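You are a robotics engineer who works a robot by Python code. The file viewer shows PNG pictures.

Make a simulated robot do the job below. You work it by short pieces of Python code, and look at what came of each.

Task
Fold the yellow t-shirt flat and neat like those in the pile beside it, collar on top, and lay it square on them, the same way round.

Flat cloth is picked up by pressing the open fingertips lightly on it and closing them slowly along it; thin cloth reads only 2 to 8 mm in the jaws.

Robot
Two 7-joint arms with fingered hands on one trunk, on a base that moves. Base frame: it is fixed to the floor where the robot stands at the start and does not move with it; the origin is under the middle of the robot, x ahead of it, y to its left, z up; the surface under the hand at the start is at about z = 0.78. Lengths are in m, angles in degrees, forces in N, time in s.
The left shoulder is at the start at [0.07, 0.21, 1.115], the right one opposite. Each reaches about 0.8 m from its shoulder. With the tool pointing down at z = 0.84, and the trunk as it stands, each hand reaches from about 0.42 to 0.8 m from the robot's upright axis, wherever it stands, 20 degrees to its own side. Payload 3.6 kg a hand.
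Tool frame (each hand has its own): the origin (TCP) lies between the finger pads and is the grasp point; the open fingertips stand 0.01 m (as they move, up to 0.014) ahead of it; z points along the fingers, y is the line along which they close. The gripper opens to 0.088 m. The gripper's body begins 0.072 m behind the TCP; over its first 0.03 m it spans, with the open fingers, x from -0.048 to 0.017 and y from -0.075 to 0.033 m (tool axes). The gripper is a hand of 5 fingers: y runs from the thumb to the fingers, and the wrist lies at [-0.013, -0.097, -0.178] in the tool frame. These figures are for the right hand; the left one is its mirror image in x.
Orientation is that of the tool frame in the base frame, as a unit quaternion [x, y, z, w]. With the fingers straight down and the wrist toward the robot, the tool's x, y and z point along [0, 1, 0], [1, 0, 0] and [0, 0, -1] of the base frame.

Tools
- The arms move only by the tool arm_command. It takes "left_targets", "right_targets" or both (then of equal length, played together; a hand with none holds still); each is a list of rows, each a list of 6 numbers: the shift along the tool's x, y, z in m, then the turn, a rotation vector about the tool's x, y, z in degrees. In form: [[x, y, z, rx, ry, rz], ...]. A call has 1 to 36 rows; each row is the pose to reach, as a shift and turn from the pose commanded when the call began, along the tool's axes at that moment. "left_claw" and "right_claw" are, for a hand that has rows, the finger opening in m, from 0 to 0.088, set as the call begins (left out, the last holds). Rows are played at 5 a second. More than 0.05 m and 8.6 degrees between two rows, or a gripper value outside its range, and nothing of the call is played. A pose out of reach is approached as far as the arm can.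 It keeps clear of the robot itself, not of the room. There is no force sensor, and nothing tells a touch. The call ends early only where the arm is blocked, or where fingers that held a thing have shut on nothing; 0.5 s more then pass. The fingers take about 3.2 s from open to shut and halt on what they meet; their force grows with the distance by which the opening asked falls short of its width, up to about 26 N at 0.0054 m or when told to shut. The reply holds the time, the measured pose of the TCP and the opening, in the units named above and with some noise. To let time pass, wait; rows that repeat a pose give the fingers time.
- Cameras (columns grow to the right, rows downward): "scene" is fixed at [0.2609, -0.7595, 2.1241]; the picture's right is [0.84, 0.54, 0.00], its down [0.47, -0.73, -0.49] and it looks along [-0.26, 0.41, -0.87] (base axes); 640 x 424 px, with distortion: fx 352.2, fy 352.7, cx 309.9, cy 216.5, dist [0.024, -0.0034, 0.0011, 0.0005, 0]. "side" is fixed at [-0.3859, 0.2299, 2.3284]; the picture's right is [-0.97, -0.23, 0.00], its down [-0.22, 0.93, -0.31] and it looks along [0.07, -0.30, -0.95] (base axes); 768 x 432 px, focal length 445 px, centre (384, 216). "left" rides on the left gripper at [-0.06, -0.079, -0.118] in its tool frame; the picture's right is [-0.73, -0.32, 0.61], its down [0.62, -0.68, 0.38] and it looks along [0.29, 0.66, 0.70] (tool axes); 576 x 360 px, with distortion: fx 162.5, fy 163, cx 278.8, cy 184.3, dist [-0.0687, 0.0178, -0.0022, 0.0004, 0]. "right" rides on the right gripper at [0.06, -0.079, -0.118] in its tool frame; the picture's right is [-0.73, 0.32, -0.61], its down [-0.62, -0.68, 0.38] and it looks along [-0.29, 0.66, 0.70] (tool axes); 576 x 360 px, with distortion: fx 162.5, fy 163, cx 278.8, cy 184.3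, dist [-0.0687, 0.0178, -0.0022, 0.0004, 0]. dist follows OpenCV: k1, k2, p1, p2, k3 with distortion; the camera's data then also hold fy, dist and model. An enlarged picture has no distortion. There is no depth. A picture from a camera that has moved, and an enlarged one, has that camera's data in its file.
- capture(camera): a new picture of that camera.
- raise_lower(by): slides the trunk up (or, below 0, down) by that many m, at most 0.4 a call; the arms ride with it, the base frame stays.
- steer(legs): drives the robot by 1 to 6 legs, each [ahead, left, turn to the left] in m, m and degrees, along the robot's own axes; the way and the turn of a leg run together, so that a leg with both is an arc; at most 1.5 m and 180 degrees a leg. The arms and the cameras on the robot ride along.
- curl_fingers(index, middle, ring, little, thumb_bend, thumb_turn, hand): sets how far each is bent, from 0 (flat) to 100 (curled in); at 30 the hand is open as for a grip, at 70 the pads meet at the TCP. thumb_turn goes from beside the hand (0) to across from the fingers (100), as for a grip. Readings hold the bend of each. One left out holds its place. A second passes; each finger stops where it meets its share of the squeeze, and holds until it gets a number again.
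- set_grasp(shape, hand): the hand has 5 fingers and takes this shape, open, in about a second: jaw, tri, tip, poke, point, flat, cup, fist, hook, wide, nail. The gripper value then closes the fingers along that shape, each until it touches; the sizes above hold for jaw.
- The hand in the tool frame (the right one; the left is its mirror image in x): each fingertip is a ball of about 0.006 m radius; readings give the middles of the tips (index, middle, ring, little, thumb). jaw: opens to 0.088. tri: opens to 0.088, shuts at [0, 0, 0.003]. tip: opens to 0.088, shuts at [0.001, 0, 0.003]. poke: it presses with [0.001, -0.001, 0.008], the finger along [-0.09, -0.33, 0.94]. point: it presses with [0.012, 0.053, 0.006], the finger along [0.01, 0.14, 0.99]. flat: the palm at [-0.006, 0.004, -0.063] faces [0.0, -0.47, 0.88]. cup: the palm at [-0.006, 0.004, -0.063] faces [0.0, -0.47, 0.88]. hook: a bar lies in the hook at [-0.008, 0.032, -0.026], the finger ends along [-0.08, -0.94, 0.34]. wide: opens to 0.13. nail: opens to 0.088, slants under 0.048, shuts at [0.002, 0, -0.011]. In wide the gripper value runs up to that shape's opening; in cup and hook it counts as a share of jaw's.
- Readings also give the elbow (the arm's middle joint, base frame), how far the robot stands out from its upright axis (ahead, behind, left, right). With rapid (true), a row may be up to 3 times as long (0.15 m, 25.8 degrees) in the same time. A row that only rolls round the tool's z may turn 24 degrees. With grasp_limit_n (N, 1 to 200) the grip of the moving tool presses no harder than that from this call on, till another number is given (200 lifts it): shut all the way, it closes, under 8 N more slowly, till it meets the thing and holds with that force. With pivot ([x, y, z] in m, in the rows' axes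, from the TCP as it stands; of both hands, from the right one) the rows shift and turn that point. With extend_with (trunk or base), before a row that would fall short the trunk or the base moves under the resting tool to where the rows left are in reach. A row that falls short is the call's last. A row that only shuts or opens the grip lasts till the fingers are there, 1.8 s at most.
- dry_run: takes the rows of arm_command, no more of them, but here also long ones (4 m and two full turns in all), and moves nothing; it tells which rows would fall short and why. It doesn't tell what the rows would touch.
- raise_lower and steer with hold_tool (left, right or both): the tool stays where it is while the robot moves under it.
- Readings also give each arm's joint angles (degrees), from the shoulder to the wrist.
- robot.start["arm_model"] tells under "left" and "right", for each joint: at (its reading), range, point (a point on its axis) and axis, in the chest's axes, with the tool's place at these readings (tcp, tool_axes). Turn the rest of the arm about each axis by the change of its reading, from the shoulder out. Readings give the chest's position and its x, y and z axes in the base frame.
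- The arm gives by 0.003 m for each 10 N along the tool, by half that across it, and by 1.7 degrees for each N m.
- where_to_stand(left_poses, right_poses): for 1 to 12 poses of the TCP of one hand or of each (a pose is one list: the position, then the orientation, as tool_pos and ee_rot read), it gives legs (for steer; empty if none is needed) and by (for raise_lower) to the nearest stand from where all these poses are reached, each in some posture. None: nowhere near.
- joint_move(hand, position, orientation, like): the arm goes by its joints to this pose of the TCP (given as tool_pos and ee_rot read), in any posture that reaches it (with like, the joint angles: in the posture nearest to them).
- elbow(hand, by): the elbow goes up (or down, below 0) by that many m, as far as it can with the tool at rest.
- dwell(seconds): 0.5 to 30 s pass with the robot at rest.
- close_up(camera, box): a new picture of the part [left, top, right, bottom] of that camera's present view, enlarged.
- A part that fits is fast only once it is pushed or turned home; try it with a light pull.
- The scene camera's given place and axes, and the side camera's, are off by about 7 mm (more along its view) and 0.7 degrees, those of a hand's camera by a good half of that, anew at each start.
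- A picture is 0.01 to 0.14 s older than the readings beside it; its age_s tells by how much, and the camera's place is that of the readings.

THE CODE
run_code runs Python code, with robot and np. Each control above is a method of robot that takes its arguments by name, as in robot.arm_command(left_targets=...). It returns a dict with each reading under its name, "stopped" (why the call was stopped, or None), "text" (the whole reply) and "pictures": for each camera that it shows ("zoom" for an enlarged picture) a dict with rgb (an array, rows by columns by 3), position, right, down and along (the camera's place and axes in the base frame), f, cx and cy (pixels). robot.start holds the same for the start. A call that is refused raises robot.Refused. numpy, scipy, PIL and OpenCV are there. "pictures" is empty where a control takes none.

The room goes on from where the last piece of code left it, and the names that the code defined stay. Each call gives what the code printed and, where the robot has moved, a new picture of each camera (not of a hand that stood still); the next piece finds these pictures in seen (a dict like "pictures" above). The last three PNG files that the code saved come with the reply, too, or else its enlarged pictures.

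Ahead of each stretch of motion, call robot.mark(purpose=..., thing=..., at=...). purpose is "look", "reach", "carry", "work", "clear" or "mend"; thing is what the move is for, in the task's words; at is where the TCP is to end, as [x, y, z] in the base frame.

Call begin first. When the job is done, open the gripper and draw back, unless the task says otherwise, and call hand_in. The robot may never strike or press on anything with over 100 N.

Request:
begin()

```text
The code runs in /workdir/runs/start0.
clock: 0.0
left_tool_pos: [0.5502, 0.1441, 1.0935]
left_ee_rot: [0.707, 0.707, 0.001, -0.001]
left_gripper_width: 0.0877
left_shape: jaw
left_bend: [30.0, 30.0, 30.0, 30.0, 30.0, 97.0]
left_fingertips: [[-0.0047, 0.0489, 0.0024], [0.0085, 0.0507, 0.0033], [0.0239, 0.0497, -0.0004], [0.0362, 0.0478, -0.0163], [0.0005, -0.0506, 0.001]]
left_joint angles: [131.3, 39.7, -114.6, 103.7, 87.9, -68.0, 63.8]
left_elbow: [0.268, 0.386, 1.273]
right_tool_pos: [0.4701, -0.2565, 1.0751]
right_ee_rot: [0.707, 0.707, -0.001, -0.002]
right_gripper_width: 0.0877
right_shape: jaw
right_bend: [30.0, 30.0, 30.0, 30.0, 30.0, 97.0]
right_fingertips: [[0.0044, 0.0489, 0.0021], [-0.0095, 0.0502, 0.0024], [-0.0231, 0.0498, 0.0002], [-0.0357, 0.0476, -0.0162], [-0.0004, -0.0493, 0.001]]
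right_joint angles: [-12.9, 128.5, 25.0, 123.0, 95.5, -51.6, 55.6]
right_elbow: [0.141, -0.443, 1.305]
trunk travel left (down, up): [-0.651, 0.289]
robot x, y, heading: [-0.0011, -0.002, -0.0]
stands out: [0.61, 0.27, 0.46, 0.52]
chest position: [0.0027, -0.0004, 1.1148]
chest axes: [[1.0, 0.0, -0.0024], [0.0, 1.0, 0.0004], [0.0024, -0.0004, 1.0]]
at 0 s; pictures: scene, right, left, side
```

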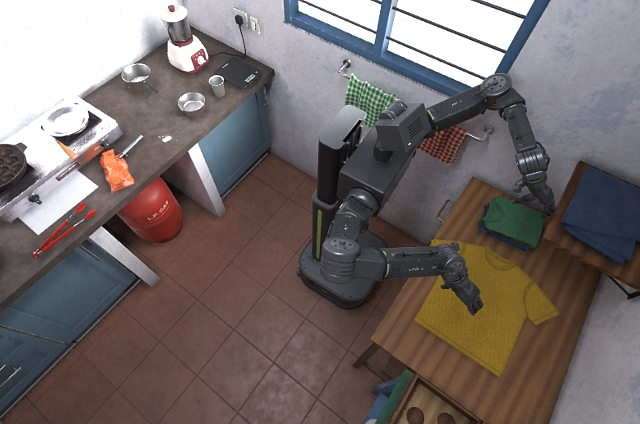

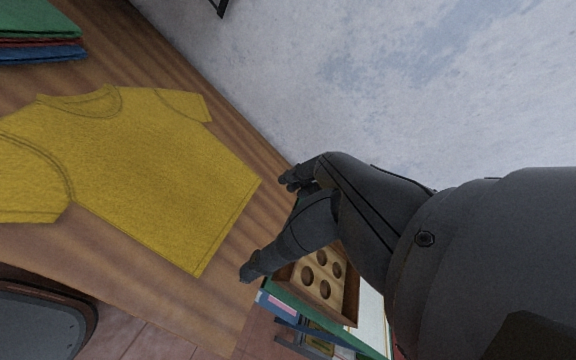

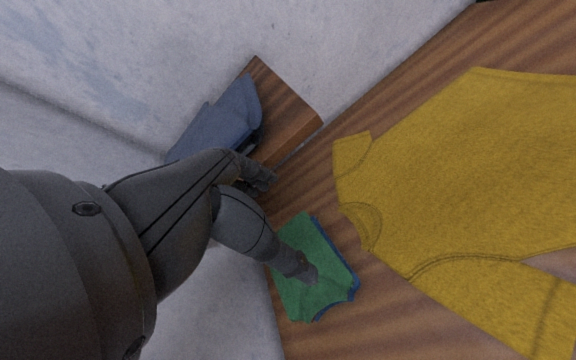

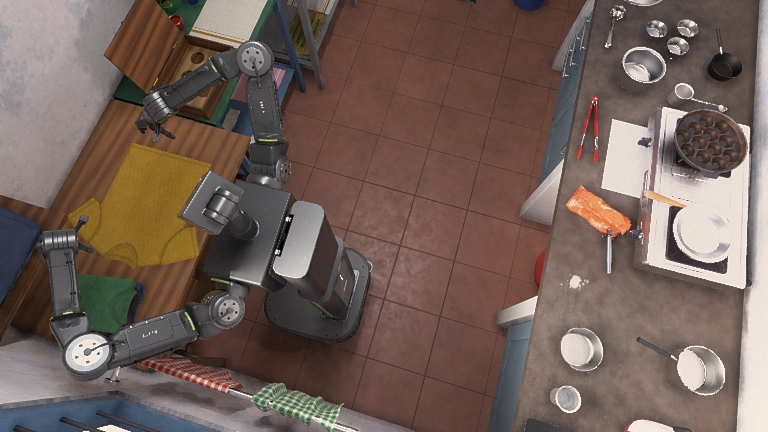

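```python
import numpy as np, cv2
from PIL import Image
print(robot.start.keys())
print({k:(v if k!='rgb' else v.shape) for k,v in robot.start['pictures']['scene'].items()})
print({k:(v if k!='rgb' else v.shape) for k,v in robot.start['pictures']['side'].items()})
print(robot.start['arm_model'])
z1=robot.close_up(camera='scene',box=[400,170,600,400])
z2=robot.close_up(camera='side',box=[30,120,260,350])
z3=robot.close_up(camera='scene',box=[465,180,565,265])
for z in (z1,z2,z3):
    print({k:(v if k!='rgb' else v.shape) for k,v in z['pictures']['zoom'].items()})
```

```text
dict_keys(['stopped', 'text', 'clock', 'left_tool_pos', 'left_ee_rot', 'left_gripper_width', 'left_shape', 'left_bend', 'left_fingertips', 'left_joint angles', 'left_elbow', 'right_tool_pos', 'right_ee_rot', 'right_gripper_width', 'right_shape', 'right_bend', 'right_fingertips', 'right_joint angles', 'right_elbow', 'trunk travel left (down, up)', 'robot x, y, heading', 'stands out', 'chest position', 'chest axes', 'pictures', 'arm_model'])
{'position': array([ 0.2609, -0.7595,  2.1241]), 'right': array([0.84  , 0.5427, 0.    ]), 'down': array([ 0.4745, -0.7345, -0.4852]), 'along': array([-0.2633,  0.4075, -0.8744]), 'f': 352.2, 'cx': 309.9, 'cy': 216.5, 'fy': 352.7, 'dist': array([ 0.024 , -0.0034,  0.0011,  0.0005,  0.    ]), 'model': 'radial', 'age_s': 0.037, 'rgb': (424, 640, 3)}
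{'position': array([-0.3859,  0.2299,  2.3284]), 'right': array([-0.972, -0.235,  0.   ]), 'down': array([-0.2236,  0.9251, -0.3068]), 'along': array([ 0.0721, -0.2982, -0.9518]), 'f': 444.8, 'cx': 384.0, 'cy': 216.0, 'age_s': 0.054, 'rgb': (432, 768, 3)}
{'left': {'at': [131.35, 39.68, -114.62, 103.74, 87.94, -68.0, 63.77], 'range': [[-66.0, 170.0], [-23.0, 147.0], [-147.0, 147.0], [2.0, 144.0], [-164.0, 164.0], [-81.0, 81.0], [-172.0, 172.0]], 'point': [[0.0673, 0.1428, 0.0003], [0.0673, 0.2107, 0.0002], [0.1204, 0.2695, 0.0471], [0.2649, 0.3863, 0.1587], [0.3377, 0.322, 0.1689], [0.4473, 0.1574, 0.1589], [0.4805, 0.1574, 0.1151]], 'axis': [[0.0, -1.0, 0.0004], [-0.6624, 0.0003, 0.7491], [-0.5766, -0.6386, -0.5096], [0.403, 0.3203, -0.8573], [-0.5534, 0.8314, 0.0505], [-0.714, -0.4423, -0.5428], [-0.6051, -0.0004, 0.7962]], 'slides': [False, False, False, False, False, False, False], 'tcp': [0.5449, 0.1448, -0.0185], 'tool_axes': [[-0.0005, 1.0, 0.0002], [1.0, 0.0005, 0.0041], [0.0041, 0.0002, -1.0]]}, 'right': {'at': [-12.92, 128.54, 25.04, 123.02, 95.55, -51.57, 55.64], 'range': [[-66.0, 170.0], [-23.0, 147.0], [-147.0, 147.0], [2.0, 144.0], [-164.0, 164.0], [-81.0, 81.0], [-172.0, 172.0]], 'point': [[0.0673, -0.1419, 0.0004], [0.0673, -0.2099, 0.0004], [0.08, -0.2818, 0.0563], [0.1375, -0.4421, 0.1905], [0.2238, -0.3966, 0.1859], [0.3677, -0.2685, 0.1406], [0.4009, -0.2684, 0.0967]], 'axis': [[0.0, -1.0, 0.0004], [-0.9752, 0.0001, 0.2212], [0.1378, -0.7819, 0.608], [-0.256, 0.5649, 0.7845], [0.7271, 0.6473, -0.2288], [0.6588, -0.564, 0.4978], [0.6033, 0.0007, -0.7975]], 'slides': [False, False, False, False, False, False, False], 'tcp': [0.4649, -0.2557, -0.037], 'tool_axes': [[-0.0008, 1.0, 0.0003], [1.0, 0.0008, 0.0018], [0.0018, 0.0003, -1.0]]}}
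{'position': array([ 0.2609, -0.7595,  2.1241]), 'right': array([0.84  , 0.5427, 0.    ]), 'down': array([ 0.4745, -0.7345, -0.4852]), 'along': array([-0.2633,  0.4075, -0.8744]), 'f': 653.1, 'cx': 33.7, 'cy': 85.8, 'age_s': 0.037, 'rgb': (422, 640, 3)}
{'position': array([-0.3859,  0.2299,  2.3284]), 'right': array([-0.972, -0.235,  0.   ]), 'down': array([-0.2236,  0.9251, -0.3068]), 'along': array([ 0.0721, -0.2982, -0.9518]), 'f': 835.4, 'cx': 721.3, 'cy': 180.3, 'age_s': 0.054, 'rgb': (432, 768, 3)}
{'position': array([ 0.2609, -0.7595,  2.1241]), 'right': array([0.84  , 0.5427, 0.    ]), 'down': array([ 0.4745, -0.7345, -0.4852]), 'along': array([-0.2633,  0.4075, -0.8744]), 'f': 1762.1, 'cx': -696.0, 'cy': 181.9, 'age_s': 0.037, 'rgb': (422, 640, 3)}
at 0 s; pictures: 002_zoom.png, 003_zoom.png, 004_zoom.png
```

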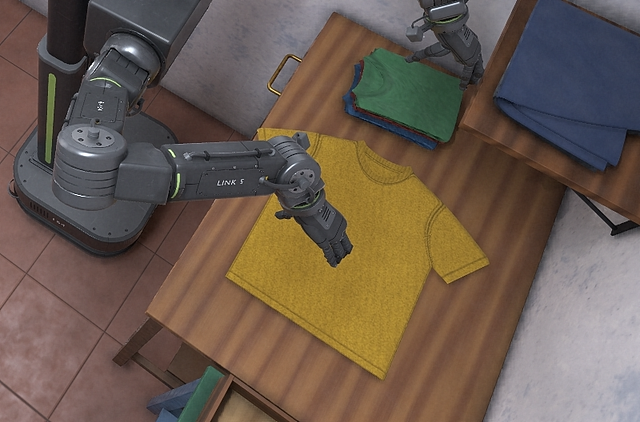

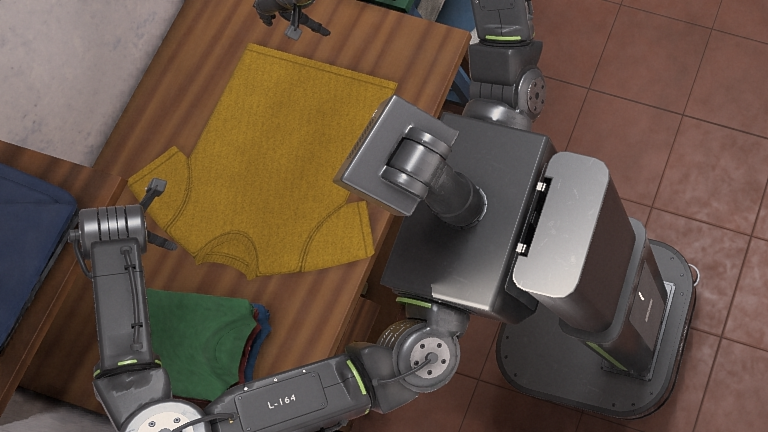

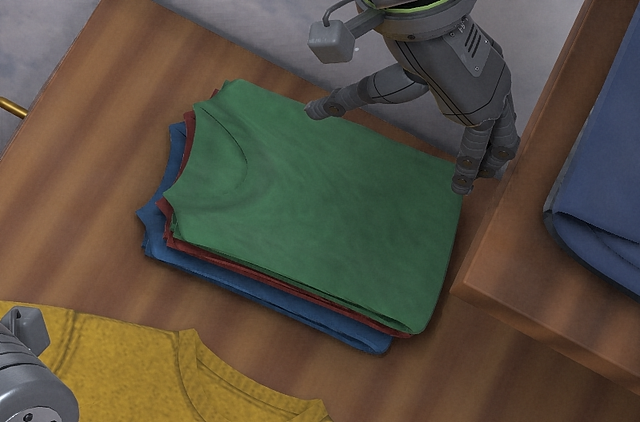

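```python
def proj(c,P):
    P=np.asarray(P,float); d=P-np.array(c['position'])
    x=d@np.array(c['right']); y=d@np.array(c['down']); z=d@np.array(c['along'])
    z=np.where(z<1e-4,np.nan,z)
    x=x/z;y=y/z
    if c.get('dist') is not None:
        k1,k2,p1,p2,k3=c['dist']; r2=x*x+y*y
        k=1+k1*r2+k2*r2*r2+k3*r2**3
        x,y=x*k+2*p1*x*y+p2*(r2+2*x*x), y*k+p1*(r2+2*y*y)+2*p2*x*y
    return np.stack([c['f']*x+c['cx'],c.get('fy',c['f'])*y+c['cy']],-1)
def ray(c,uv):
    uv=np.array(uv,float)
    K=np.array([[c['f'],0,c['cx']],[0,c.get('fy',c['f']),c['cy']],[0,0,1]])
    if c.get('dist') is not None:
        n=cv2.undistortPointsIter(uv.reshape(1,1,2),K,np.array(c['dist'],float),None,None,(3,100,1e-9)).ravel()
    else: n=np.array([(uv[0]-c['cx'])/c['f'],(uv[1]-c['cy'])/c['f']])
    d=n[0]*np.array(c['right'])+n[1]*np.array(c['down'])+np.array(c['along'])
    return np.array(c['position']),d/np.linalg.norm(d)
def hit(c,uv,z=0.78):
    o,d=ray(c,uv); return o+d*(z-o[2])/d[2]
def tri(obs):
    A=np.zeros((3,3));b=np.zeros(3)
    R=[ray(c,uv) for c,uv in obs]
    for o,d in R:
        M=np.eye(3)-np.outer(d,d);A+=M;b+=M@o
    p=np.linalg.solve(A,b)
    return p,[float(np.linalg.norm(np.cross(p-o,d))) for o,d in R]
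def ortho(c,z=0.78,xr=(0.1,0.95),yr=(-0.55,0.5),s=1000,grid=True,step=0.05):
    # up = +x, left = +y
    W=int(round((yr[1]-yr[0])*s));H=int(round((xr[1]-xr[0])*s))
    ys=yr[1]-np.arange(W)/s; xs=xr[1]-np.arange(H)/s
    Y,X=np.meshgrid(ys,xs)
    uv=proj(c,np.stack([X,Y,np.full_like(X,z)],-1)).astype(np.float32)
    uv=np.nan_to_num(uv,nan=-10)
    im=cv2.remap(np.ascontiguousarray(c['rgb']),uv[...,0],uv[...,1],cv2.INTER_CUBIC)
    if grid:
        g=im.copy()
        for x in np.arange(np.ceil(xr[0]/step-1e-6)*step,xr[1],step):
            r=int(round((xr[1]-x)*s)); cv2.line(g,(0,r),(W,r),(255,255,255),1)
        for y in np.arange(np.ceil(yr[0]/step-1e-6)*step,yr[1],step):
            r=int(round((yr[1]-y)*s)); cv2.line(g,(r,0),(r,H),(255,255,255),1)
        im=cv2.addWeighted(g,0.25,im,0.75,0)
        for x in np.arange(np.ceil(xr[0]/step-1e-6)*step,xr[1],step):
            r=int(round((xr[1]-x)*s)); cv2.putText(im,'%.2f'%x,(2,r-2),0,0.4,(255,255,255),1)
        for y in np.arange(np.ceil(yr[0]/step-1e-6)*step,yr[1],step):
            r=int(round((yr[1]-y)*s)); cv2.putText(im,'%.2f'%y,(r-14,12),0,0.4,(255,255,255),1)
    return im
def save(im,n): Image.fromarray(im).save(n)
S0=robot.start['pictures']
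Z1=z1['pictures']['zoom'];Z2=z2['pictures']['zoom'];Z3=z3['pictures']['zoom']
save(ortho(Z1),'o_scene.png');save(ortho(Z2),'o_side.png');save(ortho(S0['left']),'o_left.png')
```

```text
at 0 s; pictures: o_scene.png, o_side.png, o_left.png
```

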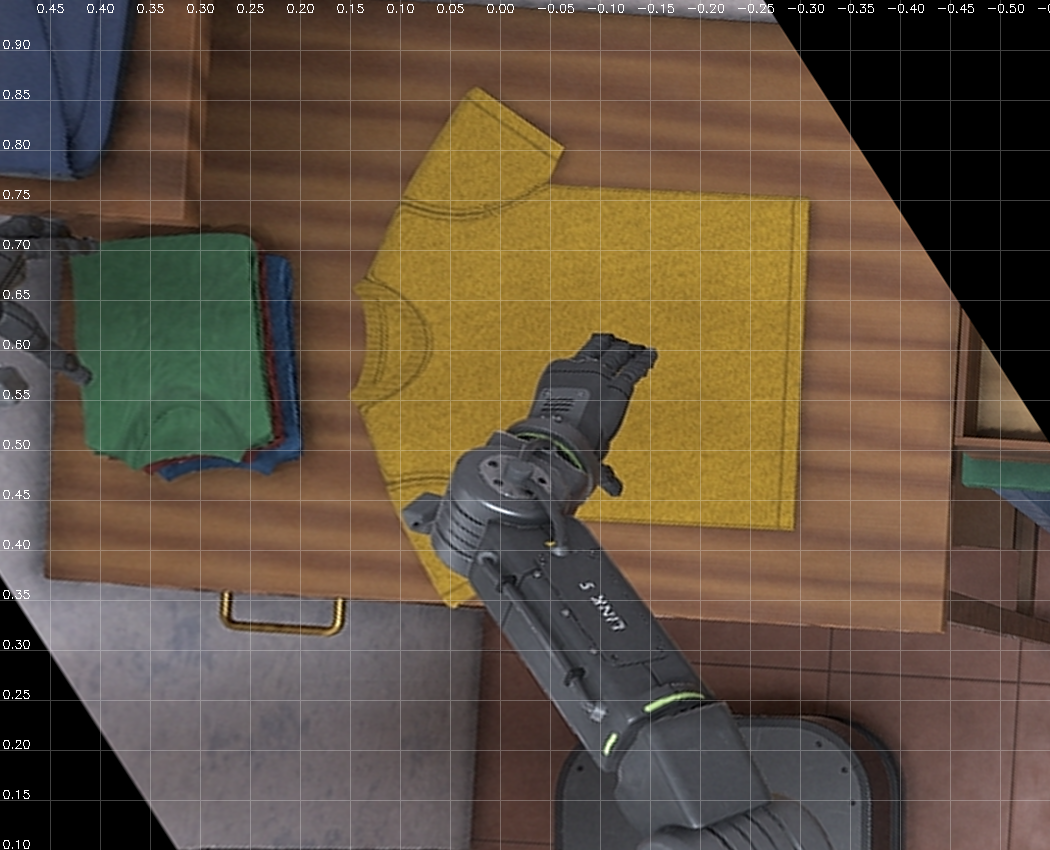

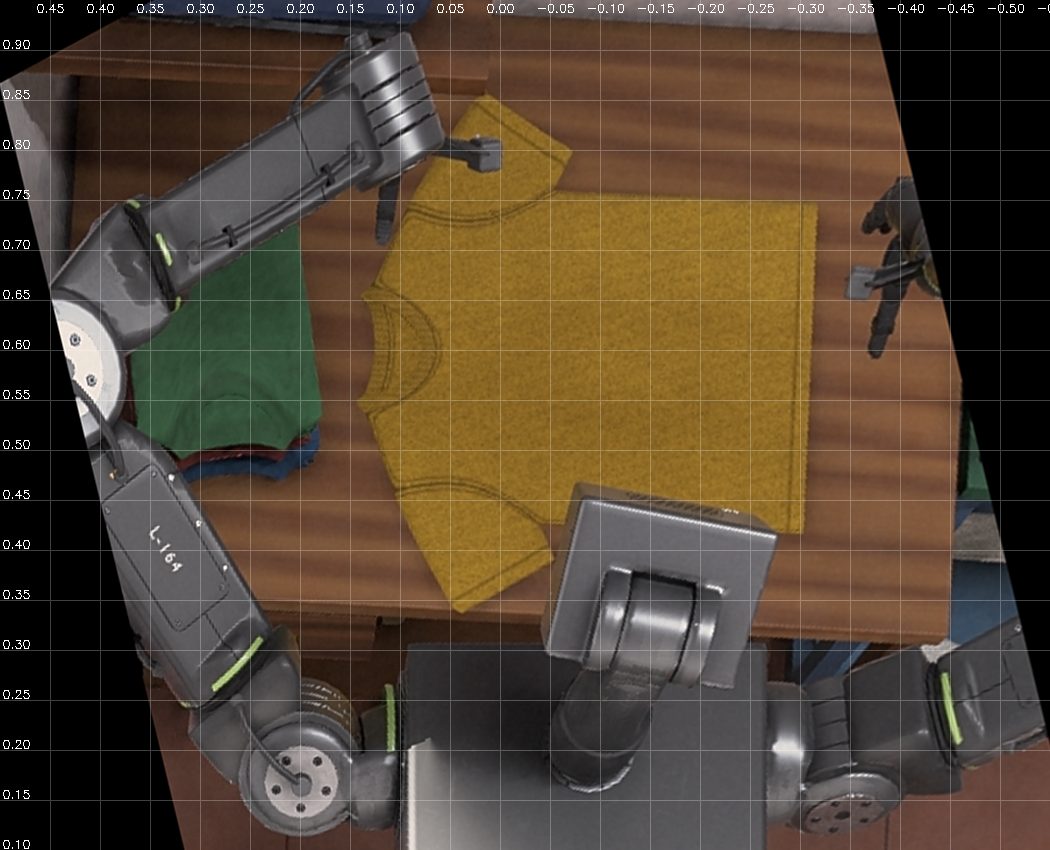

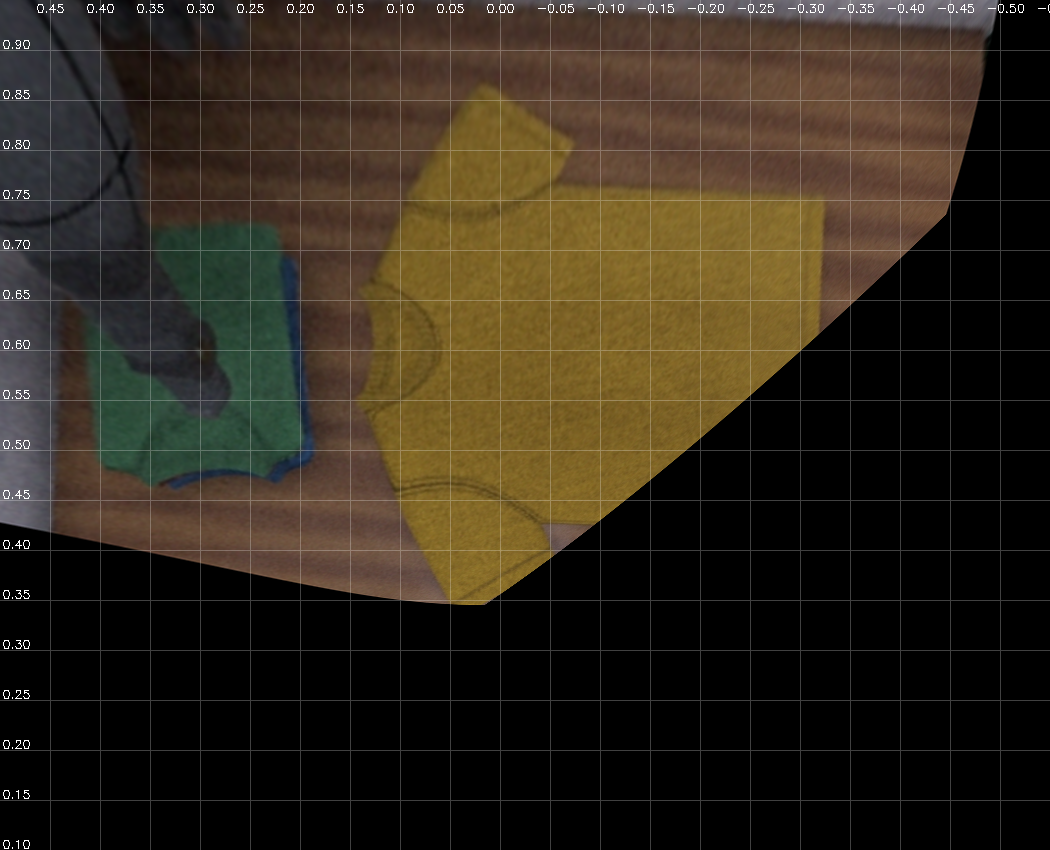

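```python
za=robot.close_up(camera='side',box=[65,262,165,342])['pictures']['zoom']
zb=robot.close_up(camera='side',box=[80,220,170,280])['pictures']['zoom']
zc=robot.close_up(camera='right',box=[0,0,140,130])['pictures']['zoom']
```

```text
at 0 s; pictures: 005_zoom.png, 006_zoom.png, 007_zoom.png
```

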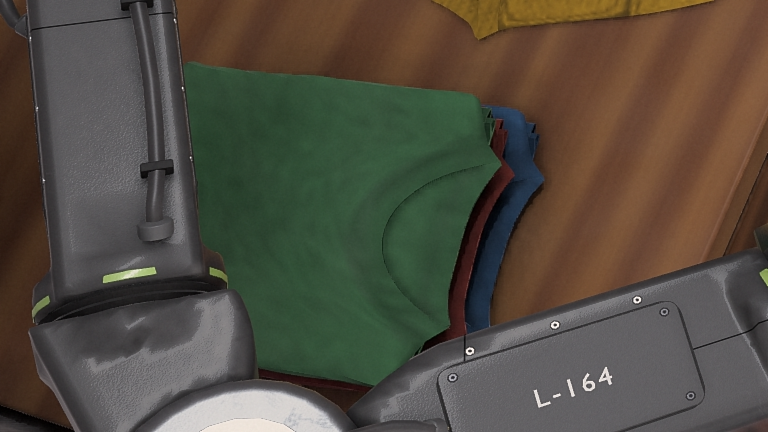

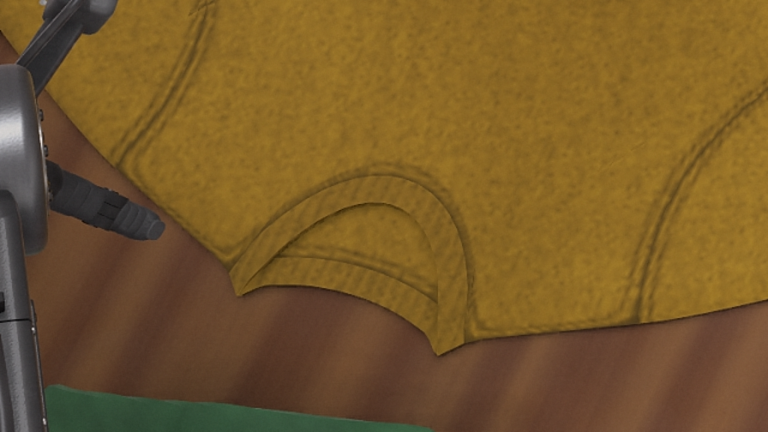

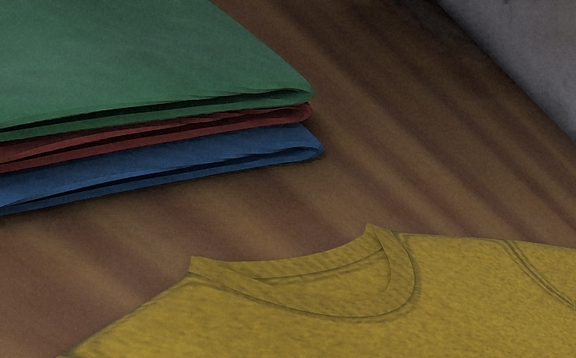

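```python
zd=robot.close_up(camera='left',box=[250,190,400,335])['pictures']['zoom']
ze=robot.close_up(camera='scene',box=[470,235,560,300])['pictures']['zoom']
zf=robot.close_up(camera='scene',box=[500,140,640,330])['pictures']['zoom']
```

```text
at 0 s; pictures: 008_zoom.png, 009_zoom.png, 010_zoom.png
```

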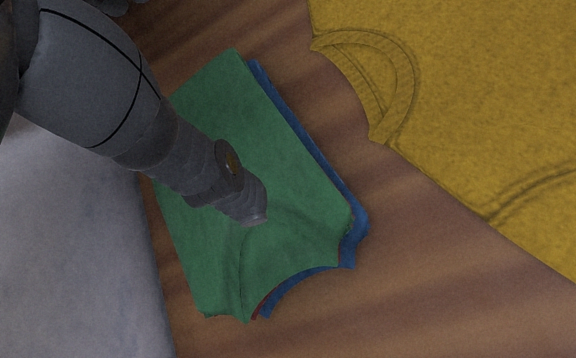

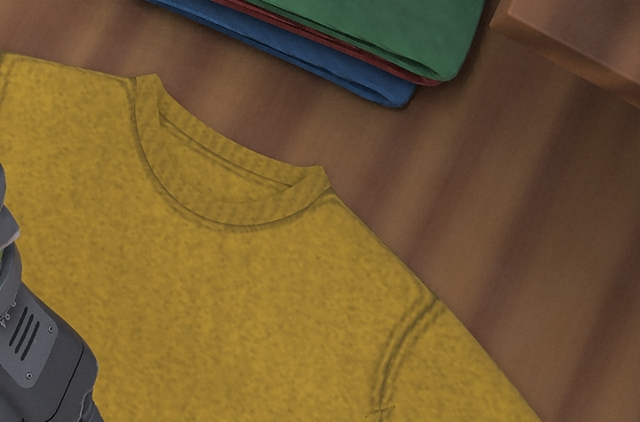

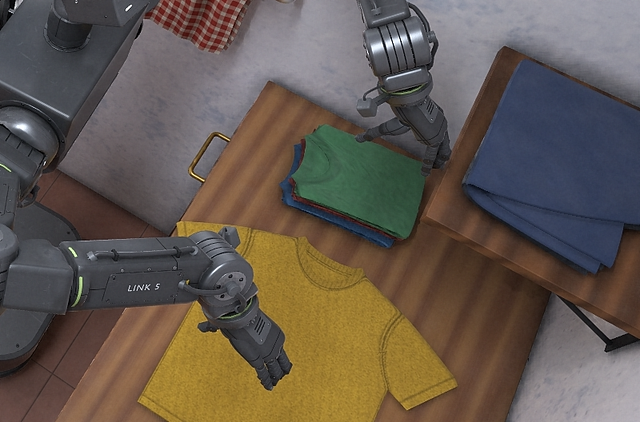

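```python
zg=robot.close_up(camera='side',box=[0,170,120,400])['pictures']['zoom']
zh=robot.close_up(camera='left',box=[150,30,400,230])['pictures']['zoom']
zi=robot.close_up(camera='side',box=[0,280,330,432])['pictures']['zoom']
```

```text
at 0 s; pictures: 011_zoom.png, 012_zoom.png, 013_zoom.png
```

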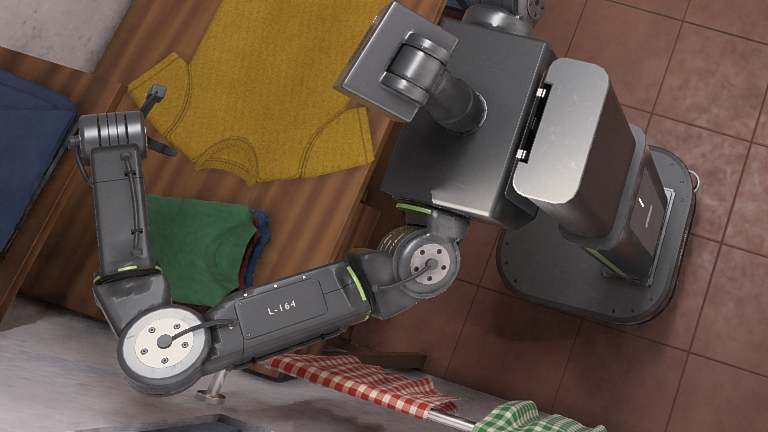

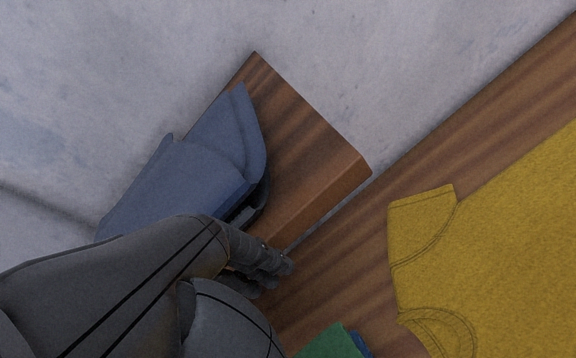

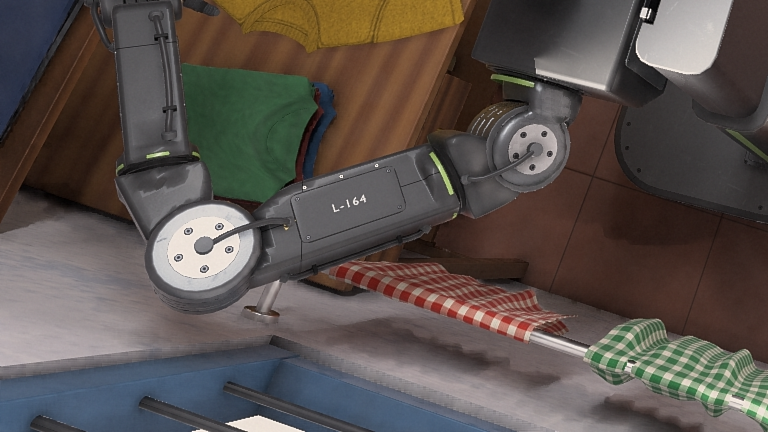

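```python
np.set_printoptions(precision=4,suppress=True)
print('shelf top corner',tri([(zf,(428,217)),(zg,(127,86)),(zh,(360,153))]))
print('shelf bottom corner',tri([(zf,(421,222)),(zh,(372,174))]))
print('shelf other front corner',hit(zf,(504,46),1.0), 'back', hit(zh,(254,51),1.0))
print('green neck R',tri([(Z3,(163,195)),(za,(501,165)),(zd,(338,266))]))
print('green neck L',tri([(Z3,(194,105)),(za,(449,329)),(zd,(246,322))]))
print('green far R',tri([(Z3,(424,328)),(za,(187,63)),(zd,(234,47))]))
print('green sh R',tri([(Z3,(174,212)),(za,(479,96)),(zd,(351,208))]))
print('green sh L',tri([(Z3,(240,81)),(za,(372,385)),(zd,(199,311))]))
print('yel neck near',tri([(ze,(157,73)),(zb,(438,356)),(zd,(371,141)),(zc,(191,256))]))
print('yel neck far',tri([(ze,(321,166)),(zb,(238,296)),(zd,(312,48)),(zc,(367,224))]))
print('hem far',tri([(Z1,(385,380)),(Z2,(249,43)),(S0['right'],(262,180)),(S0['left'],(473,67))]))
print('hem near',tri([(Z1,(225,276)),(Z2,(397,83)),(S0['right'],(198,277))]))
print('sleeve far top',tri([(Z1,(489,264)),(Z2,(128,181)),(zh,(388,204))]))
print('rail mount',tri([(S0['scene'],(489,130)),(zi,(262,313))]))
print('table corner near left',hit(Z1,(334,12)),'near right',hit(Z1,(147,313)),hit(Z2,(470,31)))
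```

```text
shelf top corner (array([0.6167, 0.0585, 1.0969]), [0.007383284891342751, 0.011159942268325205, 0.004619413419385444])
shelf bottom corner (array([0.6211, 0.0585, 1.0823]), [0.002323533891366744, 0.002323533891366904])
shelf other front corner [0.68   0.5555 1.    ] back [1.3836 0.0044 1.    ]
green neck R (array([0.4748, 0.2182, 0.831 ]), [0.006997862276985229, 0.004367967431062435, 0.002793227279314877])
green neck L (array([0.467 , 0.319 , 0.8295]), [0.007147282394946107, 0.004856791707425264, 0.0023866516629416925])
green far R (array([0.6893, 0.206 , 0.8377]), [0.008373631416045548, 0.00573410516154365, 0.002889126976452328])
green sh R (array([0.4917, 0.1817, 0.8584]), [0.008006611332406306, 0.006433123790611999, 0.010313452161822409])
green sh L (array([0.4904, 0.3583, 0.8387]), [0.006906573473819064, 0.002058077459178673, 0.004984300821517299])
yel neck near (array([0.5461, 0.1455, 0.7883]), [0.007926247402477465, 0.0046476361954202496, 0.0028902352523967776, 0.0033636876901936355])
yel neck far (array([0.6543, 0.1408, 0.7865]), [0.0069904222386684865, 0.004399985671498847, 0.0033406124853219, 0.004884250996710756])
hem far (array([ 0.7459, -0.3101,  0.7851]), [0.007467743875410308, 0.005439612421816817, 0.008209029992161063, 0.0042164696932688265])
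hem near (array([ 0.418 , -0.2952,  0.7839]), [0.002533349288314239, 0.005983574026987204, 0.004831231511119341])
sleeve far top (array([0.8602, 0.0196, 0.7807]), [0.0033504692572718267, 0.005988412298902882, 0.0026683184160434205])
rail mount (array([0.32  , 0.4588, 1.0486]), [0.006073161573437266, 0.006073161573437342])
table corner near left [0.3746 0.4542 0.78  ] near right [ 0.3221 -0.4424  0.78  ] [ 0.3123 -0.4482  0.78  ]
at 0 s; pictures: none, as the robot has not moved
```

```python
import time
zj=robot.close_up(camera='scene',box=[270,230,500,424])['pictures']['zoom']
zk=robot.close_up(camera='side',box=[90,0,400,200])['pictures']['zoom']
save(zj['rgb'],'a.png');save(zk['rgb'],'b.png')
kw=dict(z=0.835,xr=(0.42,0.74),yr=(0.13,0.43),s=1500,step=0.02)
save(np.hstack([ortho(Z3,**kw),ortho(za,**kw),ortho(zd,**kw)]),'c.png')
```

```text
at 0 s; pictures: a.png, b.png, c.png
```

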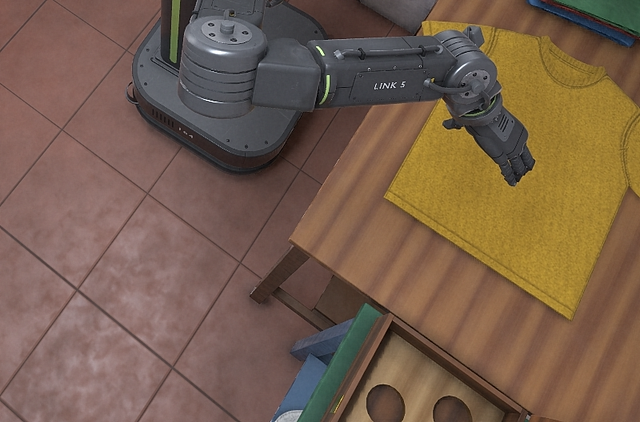

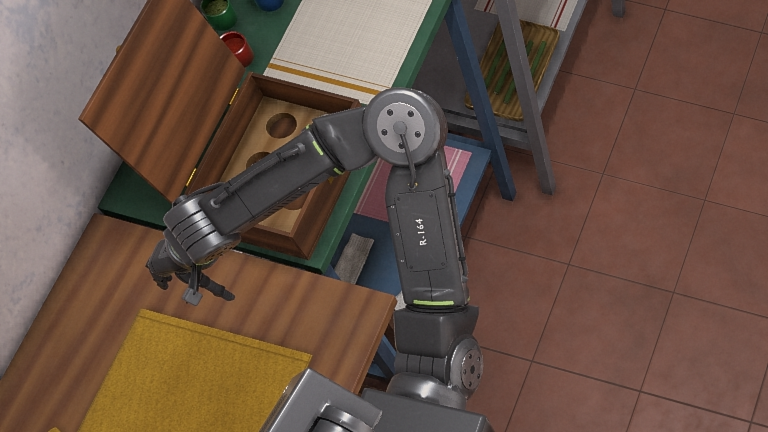

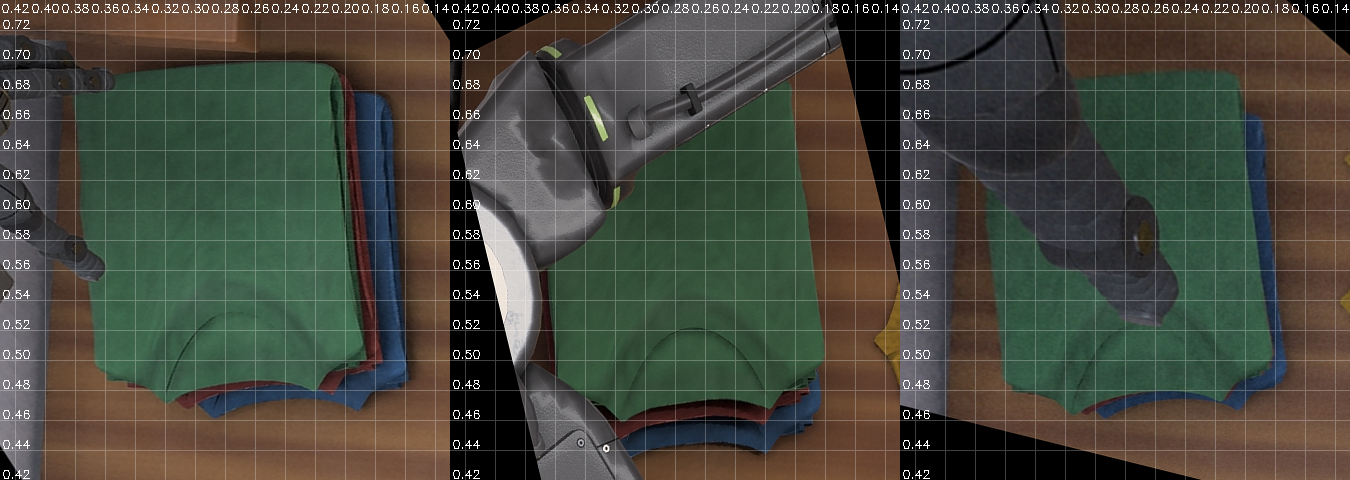

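```python
from scipy.spatial.transform import Rotation as Rot, Slerp
from scipy.optimize import least_squares
AM=robot.start['arm_model']
def fk(side,q):
    m=AM[side]; R=np.eye(3); t=np.zeros(3); pts=[]
    for i in range(7):
        p=np.array(m['point'][i]); a=np.array(m['axis'][i]); a=a/np.linalg.norm(a)
        pts.append(R@p+t)
        Ri=Rot.from_rotvec(a*np.radians(q[i]-m['at'][i])).as_matrix()
        t=t+R@(p-Ri@p); R=R@Ri
    return R@np.array(m['tcp'])+t, R@np.array(m['tool_axes']).T, np.array(pts)
R0=np.array([[0,1,0],[1,0,0],[0,0,-1.]]).T
def ori(yaw=0,pitch=0,roll=0):
    # yaw about base z; pitch>0: fingers tilt forward (away from wrist side); roll>0: fingers tilt to the left
    return Rot.from_euler('ZYX',[yaw,-pitch,roll],degrees=True).as_matrix()@R0
def chestT(base):
    bx,by,h,tr=base
    return Rot.from_euler('z',h,degrees=True).as_matrix(), np.array([bx+0.003,by,1.115+tr])
def ik(side,p,R,base,q0,w=0.02):
    Rc,tc=chestT(base); pl=Rc.T@(np.array(p)-tc); Rl=Rc.T@R
    rg=np.array(AM[side]['range']); q0=np.clip(q0,rg[:,0]+1e-3,rg[:,1]-1e-3)
    def f(q):
        P,Rq,_=fk(side,q)
        return np.concatenate([(P-pl)*1000,Rot.from_matrix(Rl.T@Rq).as_rotvec(degrees=True)*3,(q-q0)*w])
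    s=least_squares(f,q0,bounds=(rg[:,0],rg[:,1]))
    P,Rq,pts=fk(side,s.x)
    return s.x,np.linalg.norm(s.fun[:6]),pts@Rc.T+tc
for side in ('left','right'):
    q=AM[side]['at'];P,R,pts=fk(side,q)
    print(side,np.linalg.norm(pts[3]-pts[1]),np.linalg.norm(pts[5]-pts[3]),R.T@(pts[5]-P),R.T@np.array(AM[side]['axis'][6]))
print('box corner near',tri([(zj,(390,314)),(zk,(293,236))]))
print('green table corner',tri([(zj,(366,304)),(zk,(326,270))]))
print('lid corner', hit(zk,(175,201),0.95),hit(zk,(80,120),1.1))
print('leg foot',hit(zj,(255,298),0.0),'other',hit(zi,(527,268),0.0))
print('blue leg',hit(zj,(292,354),0.0),hit(zk,(510,197),0.0))
print('base',hit(zj,(240,172),0.1),hit(zj,(290,140),0.1),hit(zj,(140,110),0.1))
```

```text
left 0.30822616696185934 0.29268585548331505 [ 0.0127 -0.0969 -0.1778] [ 0.0001 -0.6018 -0.7987]
right 0.3081929428134265 0.2926072623842409 [-0.0127 -0.0969 -0.1778] [-0.      0.6019  0.7986]
box corner near (array([ 0.4887, -0.477 ,  0.8631]), [0.004320300883358612, 0.004320300883358524])
green table corner (array([ 0.4627, -0.4664,  0.7731]), [0.0087065800011812, 0.008706580001181189])
lid corner [ 0.6461 -0.4528  0.95  ] [ 0.73   -0.4772  1.1   ]
leg foot [ 0.3475 -0.4314  0.    ] other [0.3737 0.4241 0.    ]
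blue leg [ 0.4865 -0.4935  0.    ] [ 0.4508 -1.1558  0.    ]
base [ 0.161  -0.2019  0.1   ] [ 0.2304 -0.0557  0.1   ] [-0.151  -0.2031  0.1   ]
at 0 s; pictures: none, as the robot has not moved
```

```python
zl=robot.close_up(camera='scene',box=[340,310,440,400])['pictures']['zoom']
zm=robot.close_up(camera='side',box=[170,230,300,380])['pictures']['zoom']
zn=robot.close_up(camera='right',box=[0,200,300,360])['pictures']['zoom']
for z in (0.1,0.15,0.2): print(z,hit(zj,(314,308),z),hit(zj,(335,277),z),hit(zg,(378,205),z),hit(zg,(352,203),z))
```

```text
0.1 [ 0.4736 -0.3893  0.1   ] [ 0.4846 -0.2989  0.1   ] [0.5987 0.0725 0.1   ] [0.6684 0.0838 0.1   ]
0.15 [ 0.4683 -0.3985  0.15  ] [ 0.4791 -0.3103  0.15  ] [0.5766 0.0761 0.15  ] [0.6447 0.0871 0.15  ]
0.2 [ 0.4631 -0.4076  0.2   ] [ 0.4736 -0.3217  0.2   ] [0.5545 0.0796 0.2   ] [0.6211 0.0904 0.2   ]
at 0 s; pictures: 016_zoom.png, 017_zoom.png, 018_zoom.png
```

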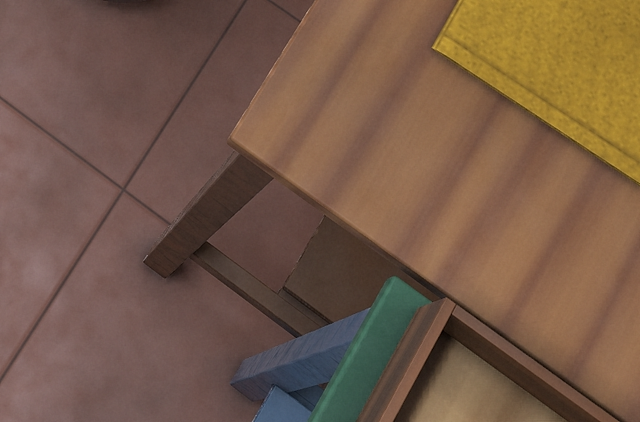

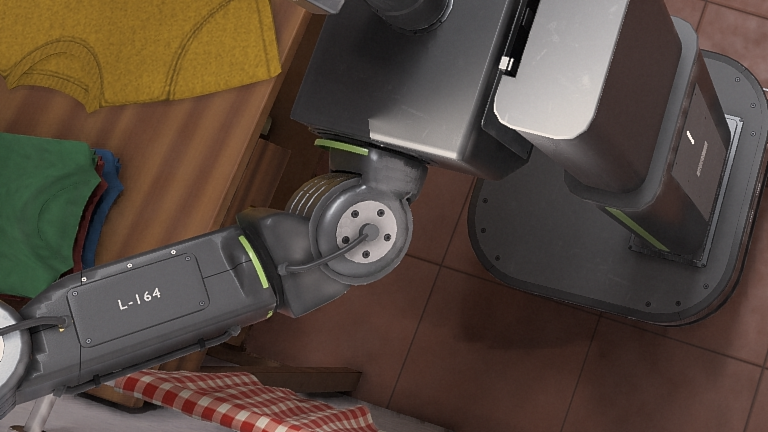

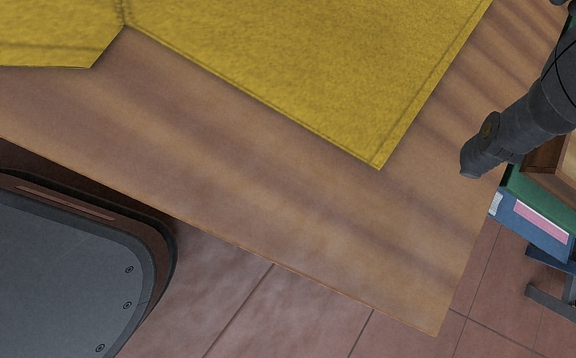

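```python
def boxd(P,lo,hi):
    d=np.maximum(np.maximum(np.array(lo)-P,P-np.array(hi)),0); return np.linalg.norm(d,axis=-1)
def spheres(side,pts,p,R):
    sx=1 if side=='right' else -1
    S,E,W=pts[1],pts[3],pts[5]
    out=[]
    for t in np.linspace(0.3,0.9,4): out.append((*(S+(E-S)*t),0.055))
    out.append((*E,0.068))
    for t in np.linspace(0.15,0.88,6): out.append((*(E+(W-E)*t),0.047))
    out.append((*W,0.055))
    for l,r in (([-0.013*sx,-0.06,-0.13],0.037),([-0.013*sx,-0.03,-0.09],0.037),([-0.013*sx,0.005,-0.06],0.035),([0.06*sx,-0.079,-0.118],0.022)):
        out.append((*(np.array(p)+R@np.array(l)),r))
    return np.array(out)
def clear(sp):
    P=sp[:,:3];r=sp[:,3]
    wall=(0.452-0.058*(P[:,0]-0.37))-P[:,1]-r
    shelf=boxd(P,[0.615,0.052,1.075],[1.0,0.6,1.15])-r
    lid=boxd(P,[0.64,-0.8,0.8],[0.78,-0.455,1.12])-r
    box=boxd(P,[0.48,-0.8,0.7],[0.7,-0.47,0.87])-r
    rail=boxd(P,[-0.5,0.39,0.75],[0.34,0.5,1.07])-r
    tab=boxd(P,[0.32,-0.45,0.6],[0.95,0.45,0.78])-r
    return dict(wall=wall.min(),shelf=shelf.min(),lid=min(lid.min(),box.min()),rail=rail.min(),tab=tab.min())
def between(a,b):
    return (np.linalg.norm(a[:,None,:3]-b[None,:,:3],axis=-1)-a[:,None,3]-b[None,:,3]).min()
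QL=np.array([80,45,-60,80,60,-40,20.]); 
def solve2(pL,RL,pR,RR,base,qL,qR,show=True,tag=''):
    qL,eL,aL=ik('left',pL,RL,base,qL); qR,eR,aR=ik('right',pR,RR,base,qR)
    sL=spheres('left',aL,pL,RL); sR=spheres('right',aR,pR,RR)
    cL=clear(sL);cR=clear(sR)
    if show:
        kL=min(cL,key=cL.get);kR=min(cR,key=cR.get)
        print(f'{tag:8s} L e{eL:5.1f} {np.round(qL).astype(int)} el{np.round(aL[3],2)} {kL} {cL[kL]:.3f} | R e{eR:5.1f} {np.round(qR).astype(int)} el{np.round(aR[3],2)} {kR} {cR[kR]:.3f} | gap {between(sL,sR):.3f}')
    return qL,qR
# which joint values mirror the left arm?
qL=np.array(AM['left']['at']);P,R,pts=fk('left',qL)
for sg in ([1,1,-1,1,-1,1,-1],[1,1,1,1,1,1,1],[1,1,-1,1,-1,-1,-1]):
    P2,R2,pts2=fk('right',qL*np.array(sg)); print(sg,P,P2,pts[3],pts2[3],R2[:,2],R2[:,1])
```

```text
[1, 1, -1, 1, -1, 1, -1] [ 0.5449  0.1448 -0.0185] [ 0.304  -0.5569 -0.2311] [0.2649 0.3863 0.1587] [ 0.2395 -0.4262  0.1367] [ 0.4071  0.648  -0.6436] [ 0.5413 -0.7388 -0.4014]
[1, 1, 1, 1, 1, 1, 1] [ 0.5449  0.1448 -0.0185] [ 0.5448 -0.144  -0.0183] [0.2649 0.3863 0.1587] [ 0.2649 -0.3853  0.1591] [ 0.004  -0.0008 -1.    ] [ 1.     -0.0006  0.004 ]
[1, 1, -1, 1, -1, -1, -1] [ 0.5449  0.1448 -0.0185] [-0.0136 -0.6891 -0.0842] [0.2649 0.3863 0.1587] [ 0.2395 -0.4262  0.1367] [-0.9505 -0.0448 -0.3075] [-0.183  -0.719   0.6705]
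at 0 s; pictures: none, as the robot has not moved
```

```python
Qn=np.array([95,40,-90,85,75,-55,45.])
def v3(a,z): return np.array([a[0],a[1],z])
def test(theta,C,b1,b3,b4):
    th=np.radians(theta);d=np.array([np.cos(th),np.sin(th)]);n=np.array([np.sin(th),-np.cos(th)]);C=np.array(C);y=theta-90
    z=0.79
    qL=Qn.copy();qR=Qn.copy()
    print('corners',C-0.225*d+0.09*n,C-0.225*d-0.165*n,C+0.115*d-0.26*n)
    qL,qR=solve2([0.507,0.105,z],ori(-2),[0.492,-0.285,z],ori(-2),b1,qL,qR,tag='1 start')
    qL,qR=solve2(v3(C+0.18*d-0.27*n,1.13),ori(y),v3(C-0.21*d-0.27*n,1.13),ori(y),b1,qL,qR,tag='1 top')
    qL,qR=solve2(v3(C+0.18*d+0.075*n,z),ori(y,-10),v3(C-0.21*d+0.075*n,z),ori(y,-10),b1,qL,qR,tag='1 end')
    qL,qR=solve2(v3(C+0.10*d-0.235*n,z),ori(y),v3(C-0.21*d-0.15*n,z),ori(y),b1,qL,qR,tag='2 start')
    qL,qR=solve2(v3(C+0.10*d+0.055*n,z),ori(y,-15),v3(C-0.21*d-0.03*n,z),ori(y,-15),b1,qL,qR,tag='2 end')
    yl,yr=theta-45,theta+5
    qL,qR=solve2(v3(C-0.21*d-0.075*n,z),ori(yl),v3(C-0.21*d+0.075*n,z),ori(yr),b3,qL,qR,tag='3 start')
    qL,qR=solve2(v3(C-0.075*n,z+0.2),ori(yl),v3(C+0.075*n,z+0.2),ori(yr),b3,qL,qR,tag='3 mid')
    qL,qR=solve2(v3(C+0.19*d-0.075*n,z),ori(yl),v3(C+0.19*d+0.075*n,z),ori(yr),b3,qL,qR,tag='3 end')
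    yl,yr=theta-10,theta+25
    qL,qR=solve2(v3(C+0.02*d-0.065*n,z),ori(yl),v3(C+0.02*d+0.065*n,z),ori(yr),b3,qL,qR,tag='4 start')
    P=np.array([0.585,0.28]);e=np.array([np.cos(0.09),np.sin(0.09)]);m=np.array([-e[1],e[0]])
    qL,qR=solve2(v3(P-0.11*e+0.065*m,1.06),ori(-5),v3(P-0.11*e-0.065*m,1.06),ori(30),b4,qL,qR,tag='4 top')
    qL,qR=solve2(v3(P+0.09*e+0.065*m,0.855),ori(-5,20),v3(P+0.09*e-0.065*m,0.855),ori(30,20),b4,qL,qR,tag='4 end')
test(88,(0.62,-0.15),(0.06,-0.12,0,0),(0.16,-0.16,15,0),(0.1,0.0,20,0.0))
test(70,(0.62,-0.17),(0.06,-0.12,-10,0),(0.14,-0.16,15,0),(0.1,0.0,20,0.0))
```

```text
corners [ 0.7021 -0.378 ] [ 0.4472 -0.3691] [ 0.3642 -0.026 ]
1 start  L e  0.0 [  71   66 -100  127   29  -61   78] el[0.27 0.36 1.06] rail -0.038 | R e  0.0 [  70   55 -100  130   25  -75   90] el[ 0.31 -0.57  1.04] tab 0.035 | gap 0.226
1 top    L e  3.9 [ 165   58 -111  144  113  -81   79] el[0.19 0.34 1.29] wall 0.058 | R e 10.1 [ 29 123  21 144 120 -73  58] el[ 0.07 -0.58  1.28] lid 0.279 | gap 0.226
1 end    L e  0.0 [  96   22 -129   69   85  -39   55] el[0.42 0.18 1.13] shelf 0.018 | R e  0.0 [ 53  35 -51  74  44 -72  31] el[ 0.35 -0.49  0.97] lid 0.029 | gap 0.226
2 start  L e  0.1 [ 102   15 -141  142   29  -81  143] el[0.43 0.15 1.16] tab 0.035 | R e  0.0 [ 24  68 -52 136  23 -72  69] el[ 0.2  -0.61  1.  ] tab 0.035 | gap 0.164
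2 end    L e  0.1 [  87   16 -111   66   77  -55   57] el[0.43 0.15 1.09] tab 0.032 | R e  0.0 [ 44  48 -51 101  47 -80  44] el[ 0.3  -0.54  0.97] tab 0.032 | gap 0.164
3 start  L e 80.0 [  77  -23 -107   84   54  -81  138] el[ 0.47 -0.01  1.05] lid 0.019 | R e  0.0 [ 21  57 -20  91  93 -80 -69] el[ 0.43 -0.57  0.96] lid -0.055 | gap 0.021
3 mid    L e  0.0 [ 134  -10 -110  108  100  -81  136] el[0.41 0.04 1.31] shelf 0.168 | R e  0.0 [ 72  43 -55  96  97 -81 -29] el[ 0.56 -0.47  1.06] lid 0.014 | gap 0.067
3 end    L e  0.0 [ 110    9 -142  122   55  -69  152] el[0.45 0.16 1.2 ] tab 0.035 | R e  0.0 [ 62  11 -69  62  81 -59 -38] el[ 0.56 -0.3   0.98] tab 0.035 | gap 0.067
4 start  L e  2.4 [ 104  -23 -130   88   99  -81  167] el[ 0.47 -0.    1.16] tab 0.035 | R e  0.0 [ 56  35 -63  81  95 -72 -64] el[ 0.54 -0.44  0.98] lid 0.031 | gap 0.020
4 top    L e  0.0 [ 131   63 -113  124   91  -62   37] el[0.13 0.51 1.21] wall -0.113 | R e  0.0 [119  14 -94 113  80 -81  91] el[ 0.5  -0.13  1.26] shelf 0.088 | gap 0.020
4 end    L e  0.0 [  81   43 -100   88   38  -26   55] el[0.26 0.48 1.07] wall -0.089 | R e  0.0 [  91   17 -115   91   25  -56   99] el[ 0.54 -0.13  1.11] shelf 0.032 | gap 0.041
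corners [ 0.6276 -0.4122] [ 0.388 -0.325] [0.415 0.027]
1 start  L e  0.0 [  72   81 -105  134   24  -59   84] el[0.29 0.36 1.08] rail -0.033 | R e  0.0 [ 71  42 -99 122  29 -73  85] el[ 0.29 -0.56  1.03] tab 0.035 | gap 0.226
1 top    L e  0.1 [ 35 113   5 138 113 -71  38] el[0.17 0.36 1.23] wall 0.035 | R e  3.6 [ 169   41 -104  144  123  -81  102] el[ 0.11 -0.53  1.36] lid 0.354 | gap 0.226
1 end    L e  0.0 [ 60  26 -55  58  50 -66  14] el[0.44 0.15 0.99] tab 0.033 | R e  0.0 [ 102   26 -136   84   74  -42   82] el[ 0.35 -0.5   1.16] lid 0.011 | gap 0.226
2 start  L e  5.1 [ 17  65 -53 144  18 -73  63] el[0.27 0.33 0.98] rail -0.009 | R e  0.0 [  97   34 -135  138   29  -81  131] el[ 0.33 -0.54  1.13] tab 0.035 | gap 0.164
2 end    L e  0.0 [ 57  20 -51  65  42 -77  22] el[0.43 0.11 0.97] tab 0.032 | R e  0.0 [  99   37 -126  108   62  -57   93] el[ 0.32 -0.55  1.14] tab 0.032 | gap 0.164
3 start  L e 58.3 [  80  -23 -110   92   51  -81  131] el[ 0.45 -0.01  1.06] tab 0.035 | R e  0.1 [  92   86 -120  107  117  -38  -60] el[ 0.39 -0.63  1.1 ] lid -0.021 | gap 0.067
3 mid    L e  0.0 [ 124   -2 -106  111   84  -81  122] el[0.41 0.09 1.28] shelf 0.161 | R e  0.0 [ 115   55 -114  102  116  -49  -22] el[ 0.5  -0.53  1.19] lid 0.044 | gap 0.067
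3 end    L e  0.0 [ 102   17 -133  108   47  -62  122] el[0.42 0.2  1.16] tab 0.035 | R e  0.0 [  83   16 -110   57  117  -35  -32] el[ 0.57 -0.32  1.07] tab 0.035 | gap 0.067
4 start  L e  0.0 [ 101  -19 -128   89   84  -81  153] el[0.46 0.01 1.15] tab 0.035 | R e  0.0 [  83   46 -107   86  120  -42  -58] el[ 0.54 -0.48  1.08] lid 0.017 | gap 0.020
4 top    L e  0.0 [ 127   64 -108  124   90  -64   37] el[0.13 0.51 1.2 ] wall -0.116 | R e  0.0 [124  14 -99 113  83 -77  92] el[ 0.49 -0.13  1.28] shelf 0.088 | gap 0.020
4 end    L e  0.0 [ 80  43 -98  88  39 -27  53] el[0.26 0.48 1.07] wall -0.089 | R e  0.0 [  93   16 -118   91   26  -55  102] el[ 0.54 -0.12  1.12] shelf 0.029 | gap 0.041
at 0 s; pictures: none, as the robot has not moved
```

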